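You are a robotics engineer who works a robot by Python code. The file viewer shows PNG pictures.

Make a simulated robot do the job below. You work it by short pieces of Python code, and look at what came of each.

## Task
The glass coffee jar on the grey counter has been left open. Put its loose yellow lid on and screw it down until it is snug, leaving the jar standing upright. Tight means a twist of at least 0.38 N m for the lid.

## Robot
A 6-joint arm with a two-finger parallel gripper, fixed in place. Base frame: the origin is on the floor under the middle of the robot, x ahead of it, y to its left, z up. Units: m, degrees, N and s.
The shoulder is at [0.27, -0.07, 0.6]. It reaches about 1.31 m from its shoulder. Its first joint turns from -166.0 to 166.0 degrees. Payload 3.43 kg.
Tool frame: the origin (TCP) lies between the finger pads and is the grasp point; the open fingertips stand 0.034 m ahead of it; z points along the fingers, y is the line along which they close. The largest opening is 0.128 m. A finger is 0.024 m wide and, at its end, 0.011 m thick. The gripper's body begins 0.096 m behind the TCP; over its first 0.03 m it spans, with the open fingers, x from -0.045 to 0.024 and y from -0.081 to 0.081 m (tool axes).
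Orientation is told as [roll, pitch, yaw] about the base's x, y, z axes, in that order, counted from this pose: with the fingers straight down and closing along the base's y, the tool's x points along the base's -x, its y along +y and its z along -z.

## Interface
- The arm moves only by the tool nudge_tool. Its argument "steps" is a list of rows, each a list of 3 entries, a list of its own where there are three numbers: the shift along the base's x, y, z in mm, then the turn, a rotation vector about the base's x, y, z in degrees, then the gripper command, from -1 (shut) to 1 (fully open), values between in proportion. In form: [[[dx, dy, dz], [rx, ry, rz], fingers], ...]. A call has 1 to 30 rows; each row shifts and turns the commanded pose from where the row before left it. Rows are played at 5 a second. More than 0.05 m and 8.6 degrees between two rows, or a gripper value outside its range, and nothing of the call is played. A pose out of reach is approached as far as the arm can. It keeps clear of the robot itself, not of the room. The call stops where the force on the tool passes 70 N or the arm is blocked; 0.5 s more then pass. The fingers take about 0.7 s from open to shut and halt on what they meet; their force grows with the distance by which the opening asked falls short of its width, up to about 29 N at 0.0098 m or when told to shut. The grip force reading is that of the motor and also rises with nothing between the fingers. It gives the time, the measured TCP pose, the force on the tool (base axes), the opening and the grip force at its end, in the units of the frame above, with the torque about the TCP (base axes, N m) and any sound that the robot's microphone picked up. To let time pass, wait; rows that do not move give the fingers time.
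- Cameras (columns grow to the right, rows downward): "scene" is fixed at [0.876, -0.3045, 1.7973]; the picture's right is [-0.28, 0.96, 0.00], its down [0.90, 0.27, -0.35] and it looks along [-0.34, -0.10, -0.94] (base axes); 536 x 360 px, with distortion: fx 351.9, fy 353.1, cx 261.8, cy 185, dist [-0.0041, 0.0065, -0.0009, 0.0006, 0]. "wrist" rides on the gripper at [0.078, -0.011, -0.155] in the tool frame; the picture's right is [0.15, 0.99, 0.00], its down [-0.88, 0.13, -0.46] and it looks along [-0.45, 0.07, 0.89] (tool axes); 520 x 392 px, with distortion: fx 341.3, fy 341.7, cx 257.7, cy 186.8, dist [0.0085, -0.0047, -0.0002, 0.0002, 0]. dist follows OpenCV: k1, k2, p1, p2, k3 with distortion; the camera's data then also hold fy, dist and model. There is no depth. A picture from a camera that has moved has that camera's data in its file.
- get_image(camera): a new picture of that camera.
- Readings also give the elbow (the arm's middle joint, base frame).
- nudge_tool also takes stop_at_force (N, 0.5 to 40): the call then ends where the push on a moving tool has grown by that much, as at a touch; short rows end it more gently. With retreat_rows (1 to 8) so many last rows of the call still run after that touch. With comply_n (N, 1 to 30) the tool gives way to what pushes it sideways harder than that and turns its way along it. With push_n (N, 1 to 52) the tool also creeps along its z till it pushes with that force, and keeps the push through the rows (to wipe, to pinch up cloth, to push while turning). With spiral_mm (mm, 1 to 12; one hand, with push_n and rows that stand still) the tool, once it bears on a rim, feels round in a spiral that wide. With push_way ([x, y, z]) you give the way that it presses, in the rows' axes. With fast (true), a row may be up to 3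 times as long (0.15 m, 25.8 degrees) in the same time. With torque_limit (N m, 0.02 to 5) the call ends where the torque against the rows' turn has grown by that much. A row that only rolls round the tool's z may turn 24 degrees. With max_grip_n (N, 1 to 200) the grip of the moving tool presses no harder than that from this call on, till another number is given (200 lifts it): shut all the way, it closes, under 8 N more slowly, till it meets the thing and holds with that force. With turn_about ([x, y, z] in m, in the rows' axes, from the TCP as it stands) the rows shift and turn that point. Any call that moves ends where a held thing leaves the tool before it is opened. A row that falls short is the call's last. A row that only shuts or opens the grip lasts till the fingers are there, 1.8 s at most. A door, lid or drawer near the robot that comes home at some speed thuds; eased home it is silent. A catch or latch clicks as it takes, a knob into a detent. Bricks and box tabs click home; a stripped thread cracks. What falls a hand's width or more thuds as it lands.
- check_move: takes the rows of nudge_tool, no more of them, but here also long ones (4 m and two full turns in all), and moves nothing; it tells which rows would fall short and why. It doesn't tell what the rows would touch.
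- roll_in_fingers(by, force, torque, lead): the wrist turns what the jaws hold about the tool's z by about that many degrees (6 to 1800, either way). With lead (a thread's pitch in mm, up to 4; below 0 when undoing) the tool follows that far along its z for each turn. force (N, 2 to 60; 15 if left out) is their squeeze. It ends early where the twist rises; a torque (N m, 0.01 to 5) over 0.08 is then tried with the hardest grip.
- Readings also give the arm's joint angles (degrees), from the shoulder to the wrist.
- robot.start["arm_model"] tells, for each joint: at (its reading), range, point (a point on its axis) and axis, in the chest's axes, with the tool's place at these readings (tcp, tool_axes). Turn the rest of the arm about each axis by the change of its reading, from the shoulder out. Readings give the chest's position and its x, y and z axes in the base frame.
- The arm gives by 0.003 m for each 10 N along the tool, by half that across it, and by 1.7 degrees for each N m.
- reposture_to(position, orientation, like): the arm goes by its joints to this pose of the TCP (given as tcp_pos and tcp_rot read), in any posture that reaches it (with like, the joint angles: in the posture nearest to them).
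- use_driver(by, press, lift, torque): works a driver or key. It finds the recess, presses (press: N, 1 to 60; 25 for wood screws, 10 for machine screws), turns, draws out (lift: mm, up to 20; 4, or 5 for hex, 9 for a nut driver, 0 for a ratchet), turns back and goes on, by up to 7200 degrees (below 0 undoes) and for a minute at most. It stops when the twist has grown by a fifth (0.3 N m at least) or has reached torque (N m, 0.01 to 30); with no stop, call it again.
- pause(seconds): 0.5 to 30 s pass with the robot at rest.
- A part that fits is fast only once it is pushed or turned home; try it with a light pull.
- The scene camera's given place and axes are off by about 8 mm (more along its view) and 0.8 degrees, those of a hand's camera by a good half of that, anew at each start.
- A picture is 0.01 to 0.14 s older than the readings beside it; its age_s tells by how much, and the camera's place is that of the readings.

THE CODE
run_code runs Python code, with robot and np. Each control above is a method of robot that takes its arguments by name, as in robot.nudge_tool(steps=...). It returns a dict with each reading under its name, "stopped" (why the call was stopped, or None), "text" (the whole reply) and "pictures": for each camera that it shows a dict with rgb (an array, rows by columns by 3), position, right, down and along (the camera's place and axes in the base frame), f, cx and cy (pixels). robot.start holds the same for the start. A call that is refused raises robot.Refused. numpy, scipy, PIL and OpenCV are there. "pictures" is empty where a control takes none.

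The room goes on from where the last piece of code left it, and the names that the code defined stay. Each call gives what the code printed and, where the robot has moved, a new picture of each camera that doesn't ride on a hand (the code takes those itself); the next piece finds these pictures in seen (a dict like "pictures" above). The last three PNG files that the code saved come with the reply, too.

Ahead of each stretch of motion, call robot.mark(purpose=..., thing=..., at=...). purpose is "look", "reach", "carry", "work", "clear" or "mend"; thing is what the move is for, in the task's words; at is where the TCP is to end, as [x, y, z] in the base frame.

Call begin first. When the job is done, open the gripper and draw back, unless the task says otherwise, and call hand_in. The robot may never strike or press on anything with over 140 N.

Request:
begin()

```text
The code runs in /workdir/runs/start0.
clock: 0.0
tcp_pos: [0.3339, -0.535, 1.1638]
tcp_rot: [0.1, 0.0, -0.1]
force: [-0.6, 0.4, 0.5]
moment: [0.0, -0.03, 0.01]
width: 0.1279
grip_force: 0.1
joint angles: [82.3, -0.2, 0.0, 65.5, 0.1, 114.5, -82.3]
elbow: [0.2765, -0.1124, 1.1717]
chest position: [0.2723, 0.0009, 0.598]
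chest axes: [[1.0, 0.0002, -0.0011], [-0.0002, 1.0, 0.0017], [0.0011, -0.0017, 1.0]]
at 0 s; pictures: scene
```

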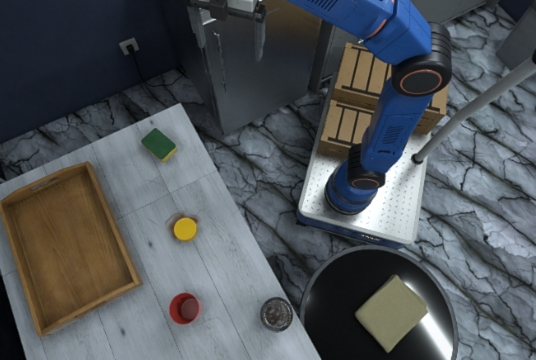

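```python
from PIL import Image
import cv2
print({k:v for k,v in robot.start.items() if k not in ('pictures',)})
s=robot.get_image(camera='scene'); w=robot.get_image(camera='wrist')
print(s.keys())
S=s['pictures']['scene']; W=w['pictures']['wrist']
print({k:v for k,v in S.items() if k!='rgb'}); print({k:v for k,v in W.items() if k!='rgb'})
Image.fromarray(S['rgb']).resize((1608,1080),Image.LANCZOS).save('s.png')
Image.fromarray(W['rgb']).resize((1040,784),Image.LANCZOS).save('w.png')
Image.fromarray(S['rgb'][190:350,140:320]).resize((1080,960),Image.BICUBIC).save('sc.png')
```

```text
{'stopped': None, 'text': 'clock: 0.0\ntcp_pos: [0.3339, -0.535, 1.1638]\ntcp_rot: [0.1, 0.0, -0.1]\nforce: [-0.6, 0.4, 0.5]\nmoment: [0.0, -0.03, 0.01]\nwidth: 0.1279\ngrip_force: 0.1\njoint angles: [82.3, -0.2, 0.0, 65.5, 0.1, 114.5, -82.3]\nelbow: [0.2765, -0.1124, 1.1717]\nchest position: [0.2723, 0.0009, 0.598]\nchest axes: [[1.0, 0.0002, -0.0011], [-0.0002, 1.0, 0.0017], [0.0011, -0.0017, 1.0]]', 'clock': 0.0, 'tcp_pos': [0.3339, -0.535, 1.1638], 'tcp_rot': [0.1, 0.0, -0.1], 'force': [-0.6, 0.4, 0.5], 'moment': [0.0, -0.03, 0.01], 'width': 0.1279, 'grip_force': 0.1, 'joint angles': [82.3, -0.2, 0.0, 65.5, 0.1, 114.5, -82.3], 'elbow': [0.2765, -0.1124, 1.1717], 'chest position': [0.2723, 0.0009, 0.598], 'chest axes': [[1.0, 0.0002, -0.0011], [-0.0002, 1.0, 0.0017], [0.0011, -0.0017, 1.0]], 'arm_model': {'at': [82.31, -0.21, 0.0, 65.54, 0.08, 114.52, -82.3], 'range': [[-164.0, 164.0], [-84.0, 118.0], [0.0, 0.0], [2.0, 147.0], [-164.0, 164.0], [-115.0, 115.0], [-172.0, 172.0]], 'point': [[-0.0005, -0.0693, -0.1634], [-0.0007, -0.069, 0.0016], [-0.001, -0.0681, 0.1733], [0.0044, -0.1105, 0.5743], [0.0208, -0.2322, 0.6804], [0.0609, -0.5306, 0.8193], [0.0611, -0.5309, 0.7493]], 'axis': [[0.0011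, -0.0017, -1.0], [0.991, 0.1339, 0.0009], [0.0, 0.0, 0.0], [0.991, 0.1339, 0.0009], [0.1212, -0.8999, 0.419], [0.9909, 0.1345, 0.0022], [0.0027, -0.0041, -1.0]], 'slides': [False, False, False, False, False, False, False], 'tcp': [0.0616, -0.5316, 0.5683], 'tool_axes': [[-1.0, -0.0005, -0.0027], [-0.0005, 1.0, -0.0041], [0.0027, -0.0041, -1.0]]}}
dict_keys(['stopped', 'text', 'taken', 'pictures'])
{'position': array([ 0.876 , -0.3045,  1.7973]), 'right': array([-0.285 ,  0.9585,  0.    ]), 'down': array([ 0.8967,  0.2666, -0.3533]), 'along': array([-0.3387, -0.1007, -0.9355]), 'f': 351.9, 'cx': 261.8, 'cy': 185.0, 'fy': 353.1, 'dist': array([-0.0041,  0.0065, -0.0009,  0.0006,  0.    ]), 'model': 'radial', 'age_s': 0.05}
{'position': array([ 0.2567, -0.5461,  1.3202]), 'right': array([-0.1483,  0.9889, -0.0029]), 'down': array([0.8801, 0.1334, 0.4556]), 'along': array([ 0.451 ,  0.065 , -0.8902]), 'f': 341.3, 'cx': 257.7, 'cy': 186.8, 'fy': 341.7, 'dist': array([ 0.0085, -0.0047, -0.0002,  0.0002,  0.    ]), 'model': 'radial', 'age_s': 0.056}
at 0 s; pictures: s.png, w.png, sc.png
```

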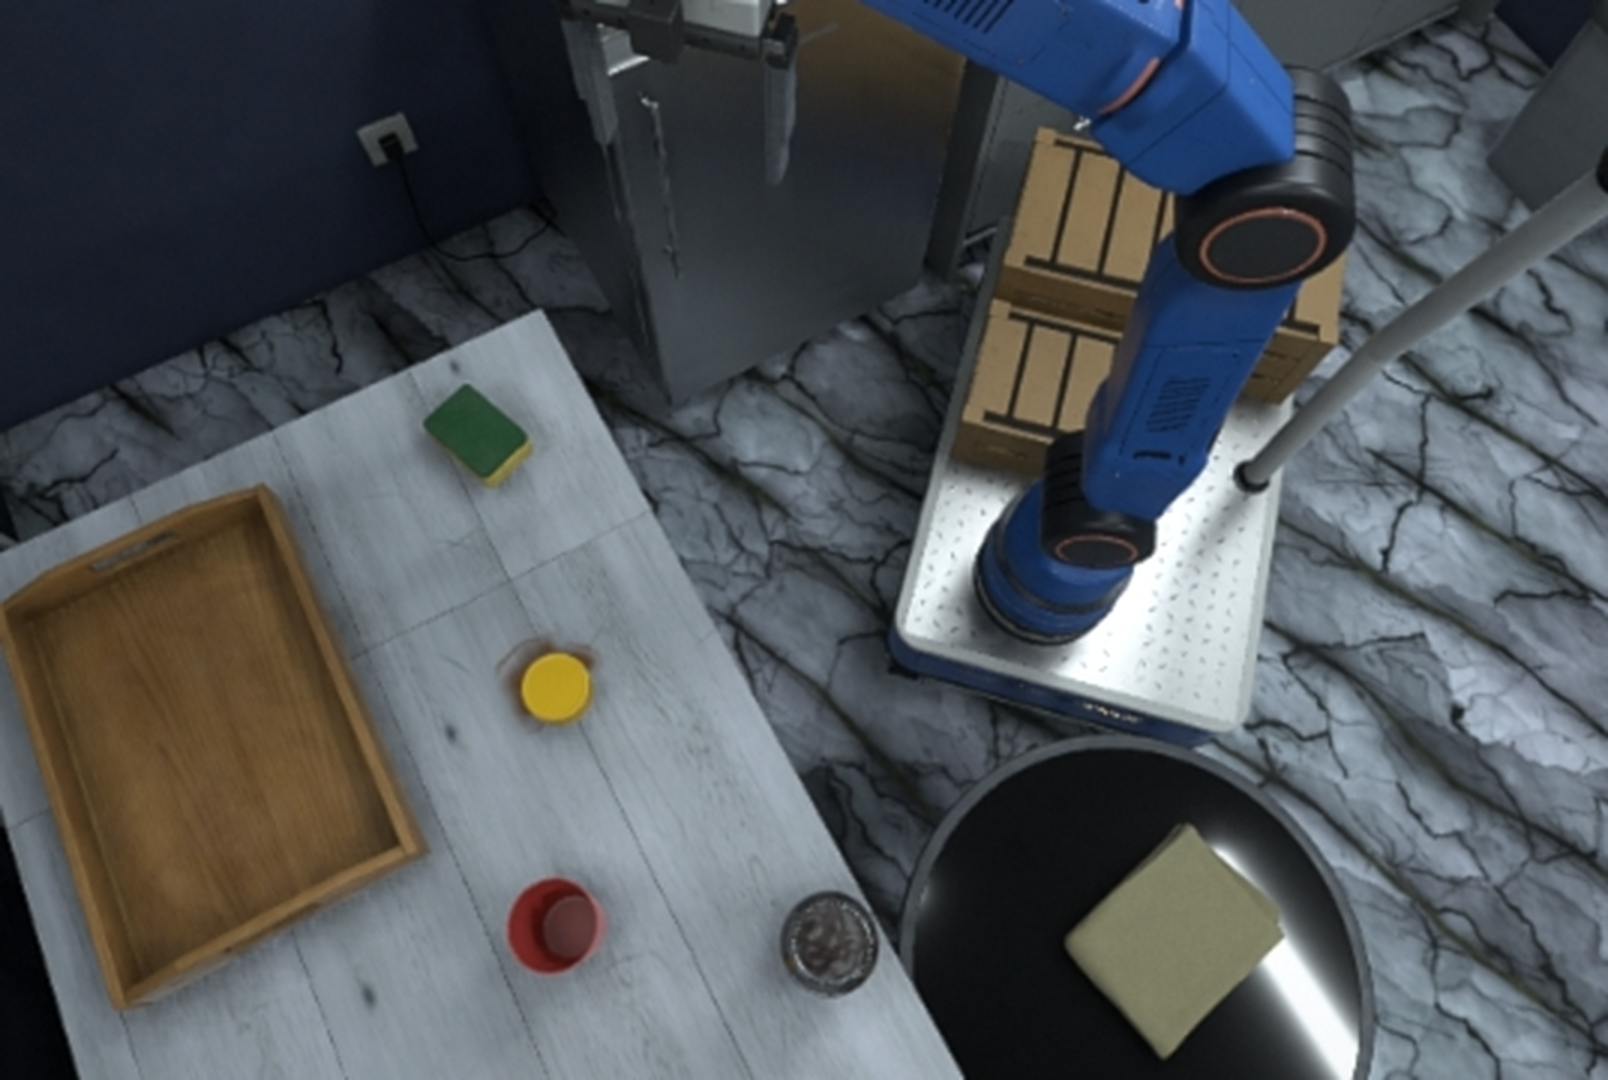

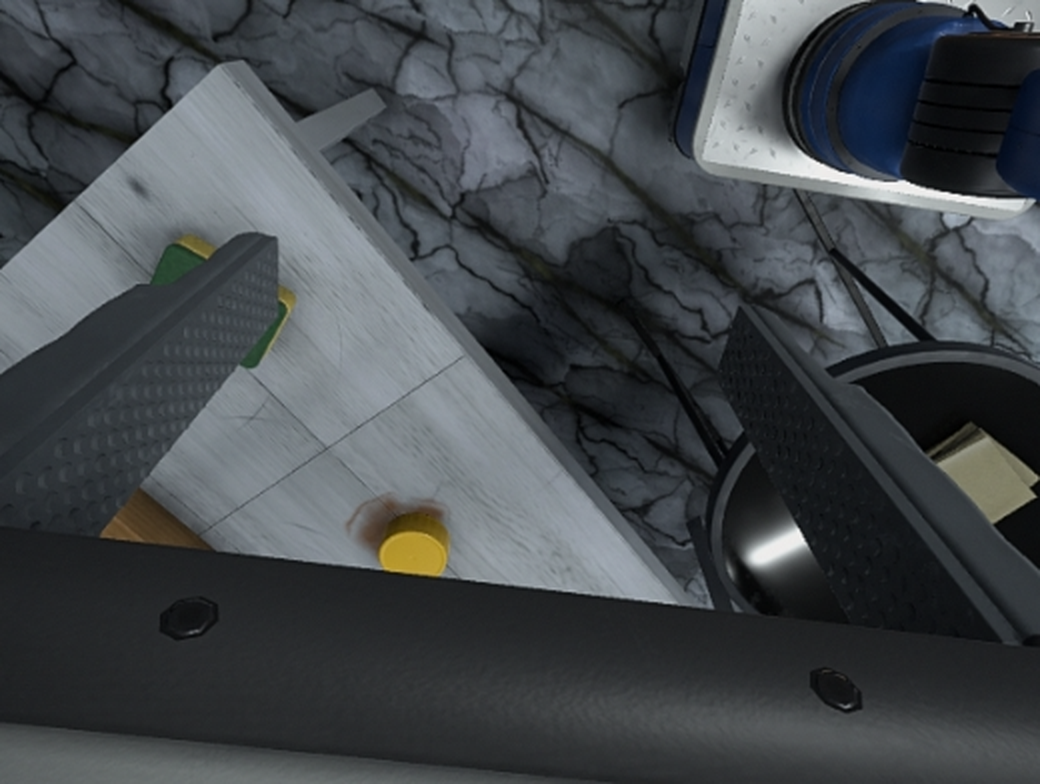

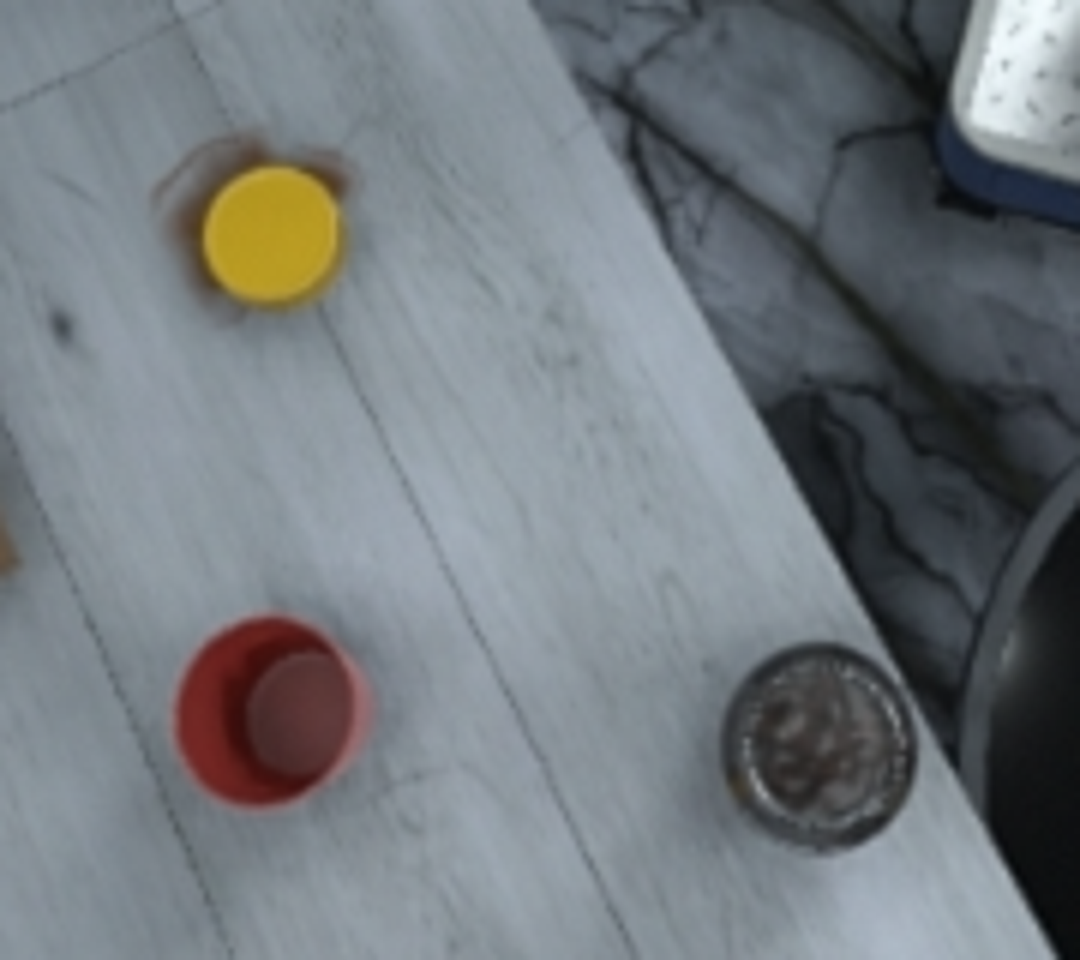

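```python
def ray(C,u,v):
    K=np.array([[C['f'],0,C['cx']],[0,C['fy'],C['cy']],[0,0,1]])
    p=cv2.undistortPoints(np.array([[[u,v]]],float),K,np.array(C['dist']))[0,0]
    d=p[0]*np.array(C['right'])+p[1]*np.array(C['down'])+np.array(C['along'])
    return np.array(C['position']),d/np.linalg.norm(d)
def proj(C,P):
    P=np.atleast_2d(P)-np.array(C['position'])
    Q=np.stack([P@np.array(C['right']),P@np.array(C['down']),P@np.array(C['along'])],1)
    K=np.array([[C['f'],0,C['cx']],[0,C['fy'],C['cy']],[0,0,1]])
    return cv2.projectPoints(Q,np.zeros(3),np.zeros(3),K,np.array(C['dist']))[0][:,0]
def tri(rs):
    A=np.zeros((3,3));b=np.zeros(3)
    for o,d in rs:
        M=np.eye(3)-np.outer(d,d);A+=M;b+=M@o
    p=np.linalg.solve(A,b)
    return p,[np.linalg.norm(np.cross(p-o,d)) for o,d in rs]
def onz(C,u,v,z):
    o,d=ray(C,u,v);return o+d*(z-o[2])/d[2]
def crop(C,u0,v0,u1,v1,k,name,gain=1.0):
    im=C['rgb'][v0:v1,u0:u1].astype(float)*gain
    im=Image.fromarray(np.clip(im,0,255).astype(np.uint8)).resize(((u1-u0)*k,(v1-v0)*k),Image.BICUBIC); im.save(name); return im
f3=lambda x:(x+.5)/3-.5; f2=lambda x:(x+.5)/2-.5
for n,a,b in [('lid',(555,686),(413,553)),('corner',(541,311),(221,63)),('seam',(650,513),(464,356)),('seamx',(510,580),(327,446)),('knot',(456,368),(137,185))]:
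    print(n,tri([ray(S,f3(a[0]),f3(a[1])),ray(W,f2(b[0]),f2(b[1]))]))
S0,W0=S,W
crop(W,170,240,240,300,14,'a.png',1.3);crop(S,250,285,305,340,18,'b.png',1.3);crop(S,160,205,210,255,18,'c.png')
```

```text
lid (array([ 0.71065797, -0.57940807,  0.82383893]), [np.float64(0.0017352811745882297), np.float64(0.0017352811745881213)])
corner (array([ 0.31263734, -0.75290695,  0.79393159]), [np.float64(0.0039863671202481805), np.float64(0.003986367120248317)])
seam (array([ 0.50986961, -0.55640288,  0.80171727]), [np.float64(0.0025314656467103737), np.float64(0.0025314656467103317)])
seamx (array([ 0.61846581, -0.66802968,  0.80032561]), [np.float64(0.001743583379228275), np.float64(0.0017435833792282494)])
knot (array([ 0.40723192, -0.81712536,  0.7950204 ]), [np.float64(0.0018365659391678388), np.float64(0.0018365659391674763)])
at 0 s; pictures: a.png, b.png, c.png
```

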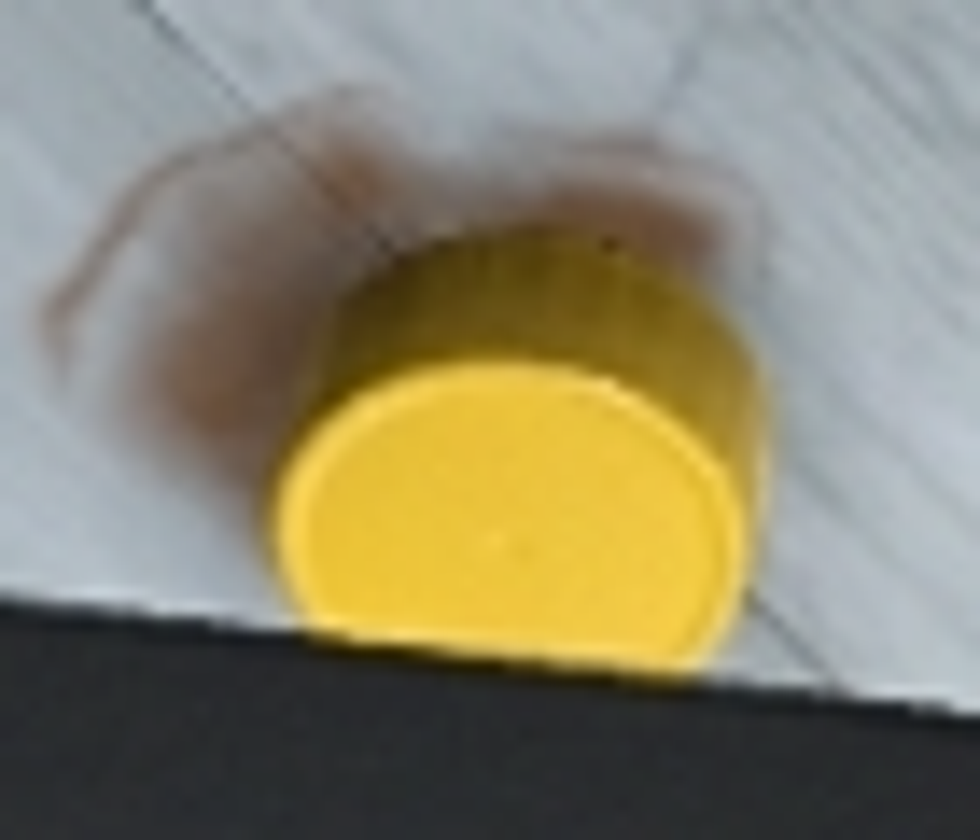

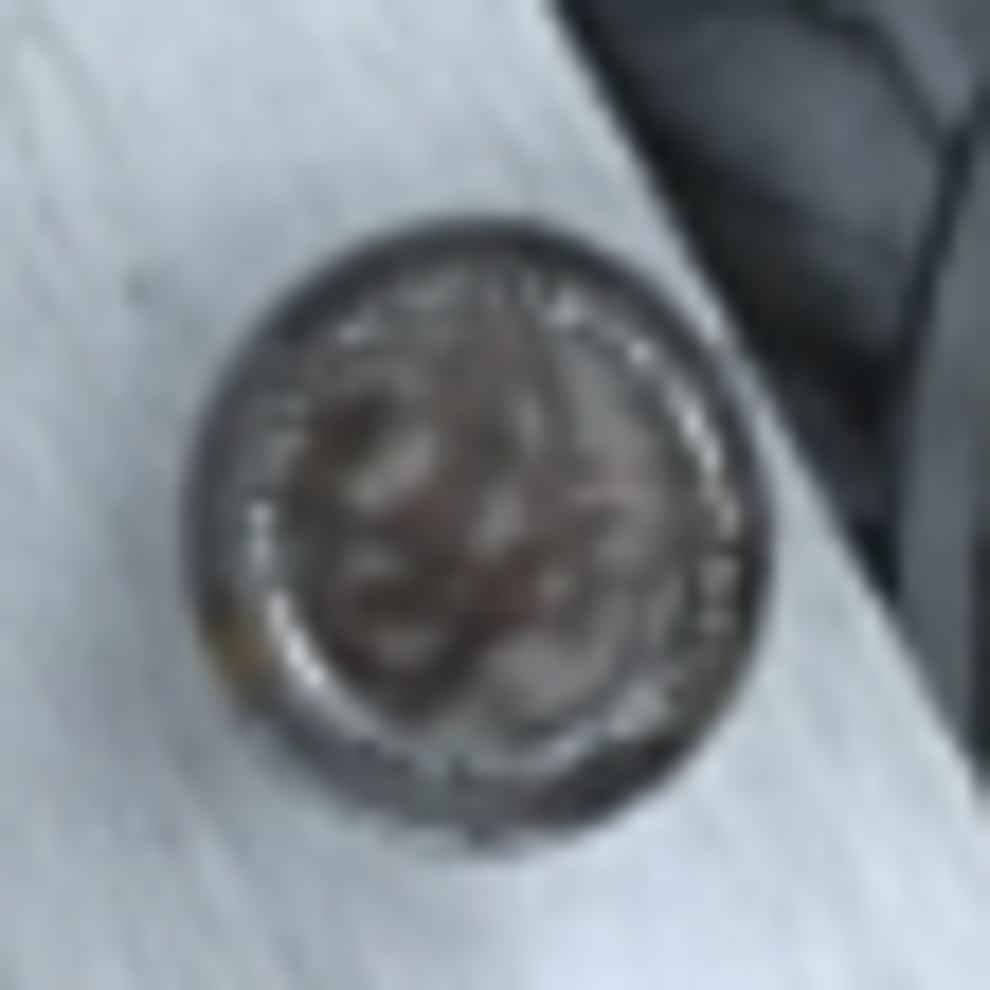

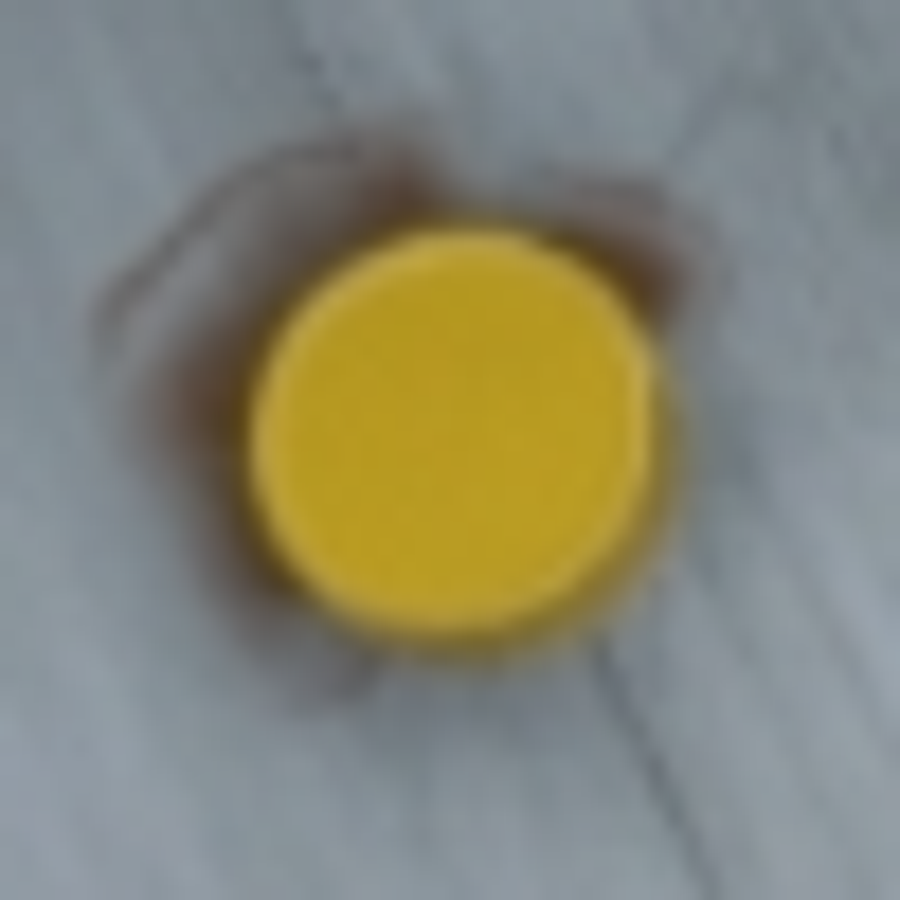

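```python
from scipy.spatial.transform import Rotation as Rot
R0=np.diag([-1.,1,-1])
def Rtool(rpy): return Rot.from_euler('xyz',rpy,degrees=True).as_matrix()@R0
st=robot.start
Rt=Rtool(st['tcp_rot']);pt=np.array(st['tcp_pos'])
camT={k:Rt.T@W0[k] for k in('right','down','along')};camT['position']=Rt.T@(W0['position']-pt)
print(camT)
def camat(p,rpy):
    R=Rtool(rpy);C=dict(W0)
    for k in('right','down','along'):C[k]=R@camT[k]
    C['position']=np.array(p)+R@camT['position'];return C
for z in(.8,.9,.95):print('jar',onz(S,276.2,314,z),np.linalg.norm(onz(S,260,314,z)-onz(S,292.6,314,z)))
print('cup',onz(S,184,308.5,.89),'lid',onz(S,184.7,228.5,.826),np.linalg.norm(onz(S,173.3,228.5,.826)-onz(S,195.9,228.5,.826)))
print('tray',onz(S,141,283,.84),onz(S,88,162,.84))
im=cv2.resize(W0['rgb'],None,fx=2,fy=2).copy()
cands=[((.66,-.57,1.14),45),((.68,-.57,1.12),50),((.70,-.57,1.12),60),((.70,-.56,1.15),60),((.70,-.57,1.10),0),((.70,-.57,1.13),20)]
for i,(p,y) in enumerate(cands):
    C=camat(p,[0,0,y]);q=proj(C,[[.866,-.27,.8],[.866,-.27,.92],[.711,-.579,.826]])*2
    print(i,q.round().tolist())
    cv2.line(im,tuple(q[0].astype(int)),tuple(q[1].astype(int)),(255,0,0),2);cv2.putText(im,str(i),tuple(q[1].astype(int)),0,.7,(255,255,255),2);cv2.putText(im,str(i),tuple(q[2].astype(int)),0,.7,(255,255,0),2)
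Image.fromarray(im).save('a.png')
```

```text
{'right': array([0.15002573, 0.98863309, 0.0046255 ]), 'down': array([-0.87986583,  0.13573083, -0.4553638 ]), 'along': array([-0.45088587,  0.06423325,  0.89031346]), 'position': array([ 0.07718051, -0.01096174, -0.15641937])}
jar [ 0.85511027 -0.27076323  0.8       ] 0.08685256398345108
jar [ 0.8572049  -0.27414604  0.9       ] 0.0781437939058966
jar [ 0.85825221 -0.27583744  0.95      ] 0.07378940886711932
cup [ 0.9090941  -0.49258081  0.89      ] lid [ 0.71171259 -0.58030079  0.826     ] 0.06380714976307474
tray [ 0.88406314 -0.63433608  0.84      ] [ 0.60742664 -0.92562142  0.84      ]
0 [[530.0, 551.0], [532.0, 657.0], [449.0, 191.0]]
1 [[514.0, 557.0], [513.0, 668.0], [469.0, 174.0]]
2 [[467.0, 546.0], [456.0, 656.0], [496.0, 154.0]]
3 [[465.0, 516.0], [454.0, 616.0], [492.0, 132.0]]
4 [[864.0, 435.0], [950.0, 538.0], [500.0, 183.0]]
5 [[727.0, 495.0], [772.0, 597.0], [497.0, 167.0]]
at 0 s; pictures: a.png
```

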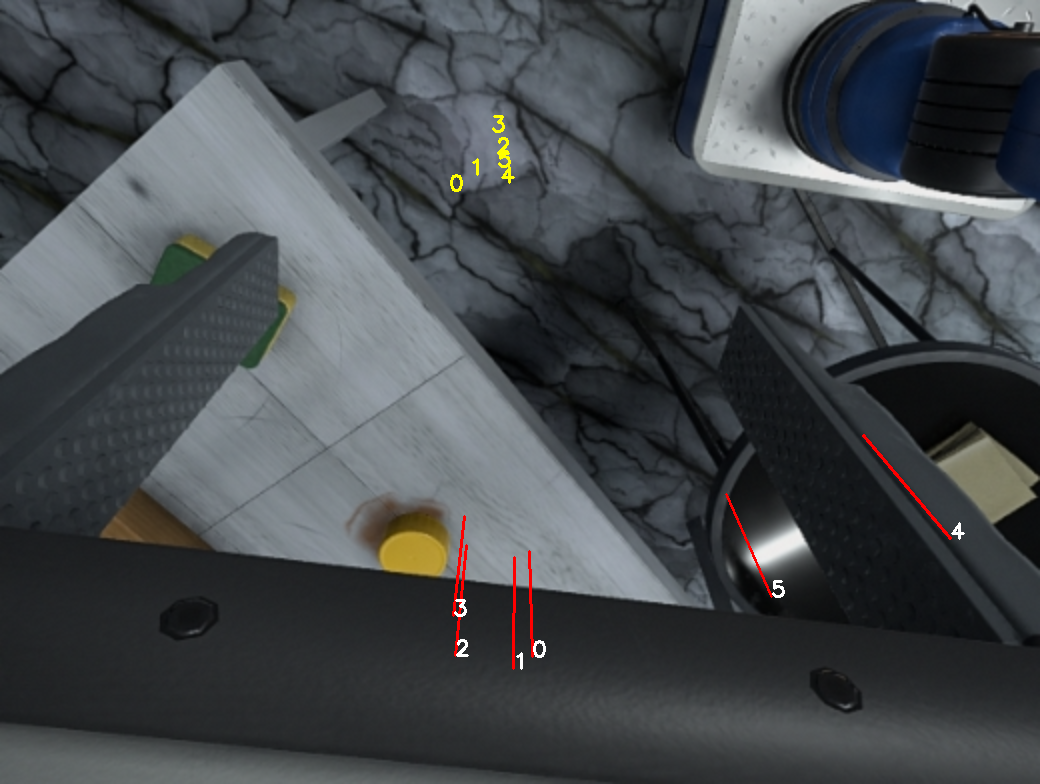

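```python
cur=robot.start
def rows_to(p,rpy,g,n=None,frm=None,vmax=40,wmax=7.5,ease=True):
    p0=np.array(cur['tcp_pos']) if frm is None else np.array(frm[0])
    r0=cur['tcp_rot'] if frm is None else frm[1]
    d=(np.array(p)-p0)*1000
    rv=Rot.from_matrix(Rtool(rpy)@Rtool(r0).T).as_rotvec(degrees=True)
    def prof(n):
        w=np.ones(n)
        if ease and n>=5: w[0]=w[-1]=.35;w[1]=w[-2]=.75
        elif ease and n>=3: w[0]=w[-1]=.6
        return w/w.sum()
    if n is None:
        n=1
        while np.linalg.norm(d)*prof(n).max()>vmax or np.linalg.norm(rv)*prof(n).max()>wmax:n+=1
    return [[(d*w).tolist(),(rv*w).tolist(),g] for w in prof(n)]
def go(rows,**k):
    global cur
    cur=robot.nudge_tool(steps=rows,**k);print(cur['text']);return cur
views=[(W0,robot.start)]
def shot(name='w.png'):
    W=robot.get_image(camera='wrist')['pictures']['wrist'];views.append((W,cur))
    Image.fromarray(W['rgb']).resize((1040,784),Image.LANCZOS).save(name);return W
tgt=[.711,-.58,.98]
rows=rows_to(tgt,[0,0,100],1)
print(len(rows),robot.check_move(steps=rows)['text'])
robot.mark(purpose='reach',thing='yellow lid',at=[.711,-.58,.84])
go(rows)
W1=shot()
```

```text
16 every row is in reach
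clock: 3.7
tcp_pos: [0.7122, -0.58, 0.9803]
tcp_rot: [-0.4, -0.3, 100.3]
force: [0.4, -1.1, -0.1]
moment: [0.05, 0.0, 0.0]
width: 0.1279
grip_force: 0.2
joint angles: [49.2, 14.9, 0.0, 69.4, 0.3, 95.6, -149.5]
elbow: [0.3947, -0.215, 1.1429]
joints allow a turn about the tool's z of: [320.0, -20.0]
chest position: [0.2725, 0.0006, 0.5979]
chest axes: [[1.0, 0.0001, -0.0016], [-0.0001, 1.0, 0.0022], [0.0016, -0.0022, 1.0]]
at 4 s; pictures: scene, w.png
```

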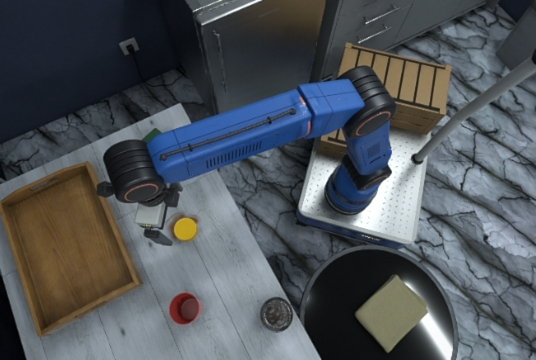

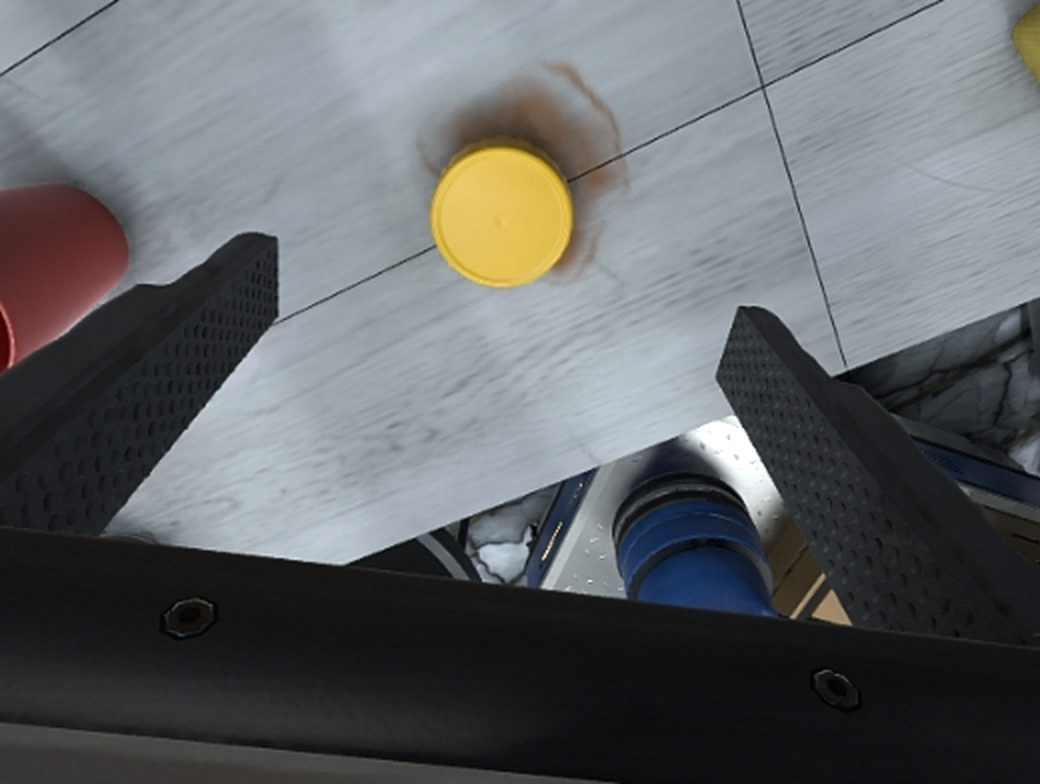

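```python
CT=dict(W0);CT.update(camT)
pts=np.array([[sx*.012,sy*.064,.034] for sy in(-1,1) for sx in(1,-1)])
print((proj(CT,pts)+.5)*2-.5)
print('lid',tri([ray(W1,f2(502),f2(221)),ray(W0,206.2,278)]),tri([ray(W1,f2(502),f2(221)),ray(S0,184.7,228.5)]))
print('seamx',tri([ray(W1,f2(763),f2(87)),ray(W0,f2(327),f2(446))]),tri([ray(W1,f2(763),f2(87)),ray(S0,f3(510),f3(580))]))
print('seam',tri([ray(W1,f2(847),f2(370)),ray(W0,f2(464),f2(356))]),tri([ray(W1,f2(847),f2(370)),ray(S0,f3(650),f3(513))]))
crop(W1,200,55,300,155,10,'a.png');crop(W1,90,100,170,180,12,'b.png',1.6);crop(W1,335,140,415,220,12,'c.png',1.6)
```

```text
[[301.57163855 246.1666786 ]
 [300.94092343 322.90235563]
 [734.63055676 309.66301483]
 [712.07506976 380.24536424]]
lid (array([ 0.71576207, -0.57639583,  0.82287554]), [np.float64(0.0012507022556385093), np.float64(0.00125070225563867)]) (array([ 0.71508531, -0.57795367,  0.83533507]), [np.float64(0.0018075559350086117), np.float64(0.0018075559350087791)])
seamx (array([ 0.62073523, -0.66629944,  0.79634301]), [np.float64(0.000885823686467283), np.float64(0.0008858236864674662)]) (array([ 0.62334124, -0.66550012,  0.81028346]), [np.float64(0.0021966819244078548), np.float64(0.00219668192440806)])
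seam (array([ 0.510052  , -0.55315541,  0.80017537]), [np.float64(0.0008945789520508554), np.float64(0.0008945789520510704)]) (array([ 0.51510925, -0.55585373,  0.81016206]), [np.float64(0.0016712863991317152), np.float64(0.001671286399131852)])
at 4 s; pictures: a.png, b.png, c.png
```

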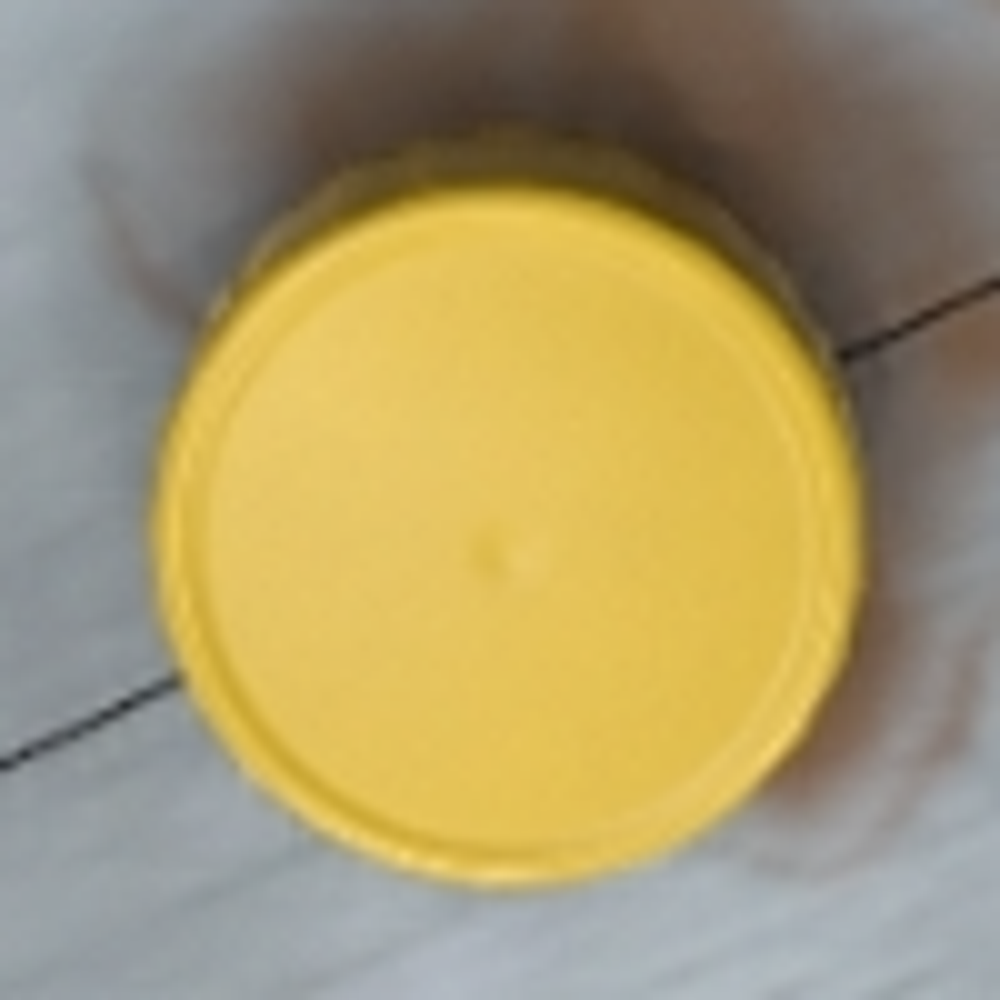

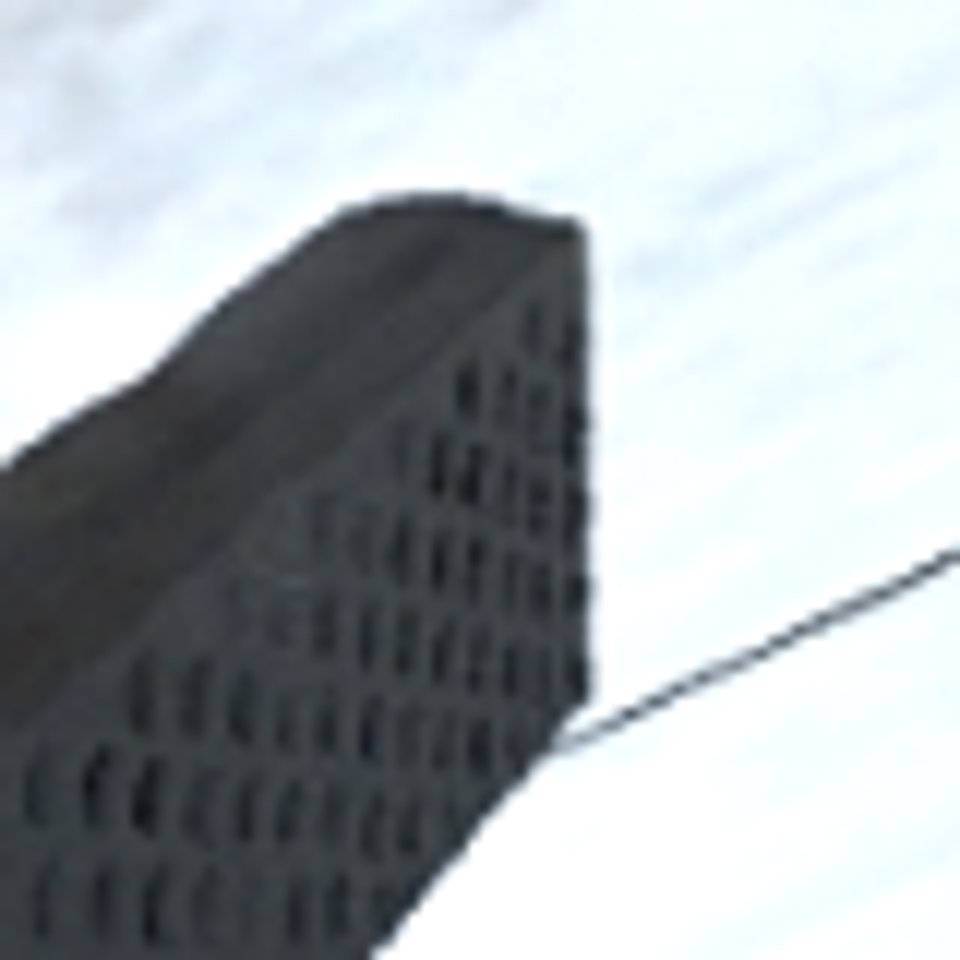

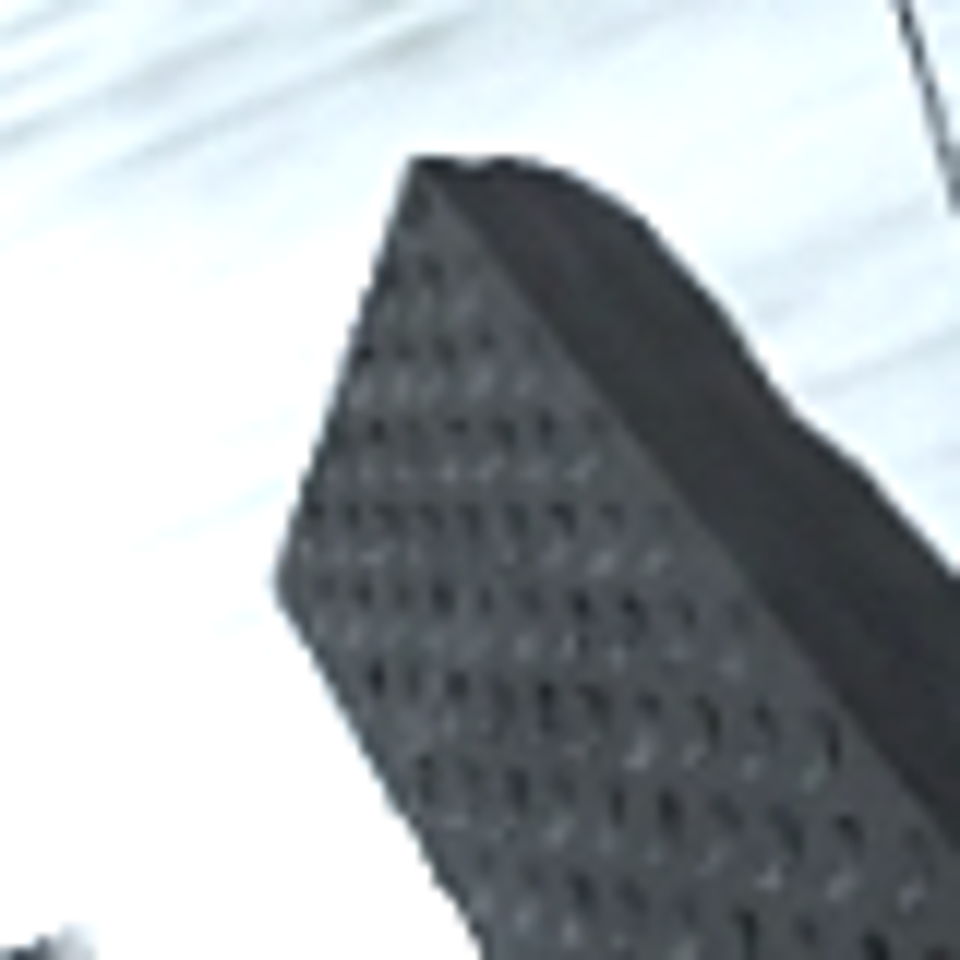

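```python
from scipy.optimize import least_squares
def toolframe(W):
    A=np.stack([W['right'],W['down'],W['along']],1);B=np.stack([camT['right'],camT['down'],camT['along']],1)
    R=A@np.linalg.inv(B);return R,W['position']-R@camT['position']
def corrW(W,x):
    R,p=toolframe(W);D=Rot.from_rotvec(x[3:6],degrees=True).as_matrix();C=dict(W)
    for k in('right','down','along'):C[k]=R@D@camT[k]
    C['position']=W['position']+R@(x[:3]/1000);return C
def corrS(S,x):
    D=Rot.from_rotvec(x[3:6],degrees=True).as_matrix();C=dict(S)
    for k in('right','down','along'):C[k]=D@S[k]
    C['position']=S['position']+x[:3]/1000;return C
R,p=toolframe(W1);print(p,Rot.from_matrix(R@R0).as_euler('xyz',degrees=True))
cams={'S':S0,'0':W0,'1':W1}
obs={'lid':(False,{'S':(184.7,228.5),'0':(206.2,278),'1':(250.4,109.8)}),
 'seamx':(True,{'S':(f3(510),f3(580)),'0':(f2(327),f2(446)),'1':(f2(763),f2(87))}),
 'seam':(True,{'S':(f3(650),f3(513)),'0':(f2(464),f2(356)),'1':(f2(847),f2(370))}),
 'corner':(True,{'S':(f3(541),f3(311)),'0':(f2(221),f2(63))}),
 'knot':(True,{'S':(f3(456),f3(368)),'0':(f2(137),f2(185))})}
fing=np.array([(138.25,117.8),(138.7,157.7),(368.8,152.5),(357.2,188.5)])
def BA(extra=None,usef=True):
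    names=list(obs)
    def cs(x):return {k:(corrS(c,x[6:12]) if k=='S' else corrW(c,x[:6])) for k,c in cams.items()}
    P0=[tri([ray(cams[k],*uv) for k,uv in obs[n][1].items()])[0] for n in names]
    x0=np.r_[np.zeros(12),800,0,12,64,34,np.ravel(P0)*1000]
    def res(x):
        C=cs(x);r=[x[:3]/3.5,x[3:6]/.35,x[6:9]/np.array([6,6,10]),x[9:12]/.6]
        r.append([x[13]/.7,(x[14]-12)/.5,(x[15]-64.5)/1.5,(x[16]-33.5)/1.5])
        if usef:
            pts=np.array([[x[13]+sx*x[14],sy*x[15],x[16]] for sy in(-1,1) for sx in(1,-1)])/1000
            r.append((proj(corrW(CT,x[:6]),pts)-fing).ravel()/.6)
        for i,n in enumerate(names):
            P=x[17+3*i:20+3*i]
            if obs[n][0]:r.append([(P[2]-x[12])/.5])
            for k,uv in obs[n][1].items():r.append((proj(C[k],P/1000)[0]-uv)/.6)
        if extra:r.append(extra(x,C))
        return np.concatenate(r)
    s=least_squares(res,x0,loss='soft_l1',f_scale=2);x=s.x;sd=np.sqrt(np.diag(np.linalg.inv(s.jac.T@s.jac)))
    np.set_printoptions(suppress=True,precision=4,linewidth=150)
    print('cost',s.cost,len(s.fun)-len(x));print('wrist',x[:6].round(2),sd[:6].round(2));print('scene',x[6:12].round(2));print('table,fing',x[12:17].round(2),sd[12].round(2))
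    for i,n in enumerate(names[:8]):print(n,x[17+3*i:20+3*i].round(1),sd[17+3*i:20+3*i].round(1))
    return x,cs(x),s
X,CC,sol=BA();BA(usef=False);
```

```text
[ 0.71017646 -0.58064595  0.97897415] [-6.41999996e-02 -2.19044999e-01  1.00153496e+02]
cost 4.5090083414314694 22
wrist [-2.91  3.8   3.6   0.16 -0.1  -0.07] [1.54 0.54 2.77 0.15 0.26 0.11]
scene [ 1.77  1.79  4.34  0.22 -0.13 -0.5 ]
table,fing [801.41  -0.01  11.98  66.13  33.  ] 3.2
lid [ 713.3 -574.3  826.1] [0.7 1.  3.8]
seamx [ 620.2 -662.4  801.3] [1.  1.3 3.2]
seam [ 510.6 -551.3  801.6] [1.3 0.9 3.2]
corner [ 315.2 -742.5  801.4] [1.8 2.  3.2]
knot [ 408.5 -807.8  801.4] [1.6 2.3 3.2]
cost 3.3132580454829768 14
wrist [-2.63  2.69  0.76  0.11 -0.15 -0.18] [3.06 2.38 3.45 0.28 0.27 0.3 ]
scene [ 2.31  2.14  6.51  0.2  -0.11 -0.44]
table,fing [804.08  -0.    12.    64.5   33.5 ] 6.11
lid [ 713.9 -574.2  828.9] [1.7 1.8 6.5]
seamx [ 620.9 -662.5  803.9] [1.8 2.7 6.1]
seam [ 510.9 -551.4  804.3] [1.7 1.6 6.1]
corner [ 315.7 -743.   804.1] [3.1 3.7 6.1]
knot [ 409.2 -808.2  804.1] [2.8 4.2 6.1]
at 4 s; pictures: none, as the robot has not moved
```

```python
robot.mark(purpose='reach',thing='yellow lid',at=[.7133,-.5743,.841])
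go(rows_to([.7138,-.5743,.872],[0,0,110],.4,vmax=30))
W2=shot()
for W,c in views:
    Rt=Rtool(c['tcp_rot']);print(Rt.T@(W['position']-c['tcp_pos']),Rt.T@W['right'],Rt.T@W['along'])
R,p=toolframe(W2);print(p,Rot.from_matrix(R@R0).as_euler('xyz',degrees=True))
print(proj(corrW(W2,X[:6]),X[17:26].reshape(3,3)/1000))
crop(W2,130,80,250,200,9,'b.png',1.4);crop(W2,240,90,360,210,9,'c.png',1.4)
```

```text
clock: 6.1
tcp_pos: [0.7122, -0.5738, 0.8731]
tcp_rot: [0.2, -0.1, 109.7]
force: [-0.5, -0.2, -0.7]
moment: [0.0, 0.02, 0.0]
width: 0.09
grip_force: 0.0
joint angles: [48.6, 13.7, 0.0, 83.6, -0.1, 82.6, -158.3]
elbow: [0.3906, -0.2043, 1.145]
joints allow a turn about the tool's z of: [330.0, -10.0]
chest position: [0.2725, 0.0007, 0.5979]
chest axes: [[1.0, 0.0, -0.0016], [0.0, 1.0, 0.0021], [0.0016, -0.0021, 1.0]]
[ 0.0772 -0.011  -0.1564] [0.15   0.9886 0.0046] [-0.4509  0.0642  0.8903]
[ 0.0773 -0.0096 -0.1551] [ 0.1476  0.9891 -0.0014] [-0.4498  0.0683  0.8905]
[ 0.0782 -0.0114 -0.1564] [0.1452 0.9894 0.0007] [-0.4501  0.0655  0.8906]
[ 0.7128 -0.5748  0.873 ] [  0.4199  -0.0271 109.4168]
[[251.8667 146.8056]
 [445.9565  82.7948]
 [453.9628 266.86  ]]
at 6 s; pictures: scene, w.png, b.png, c.png
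```

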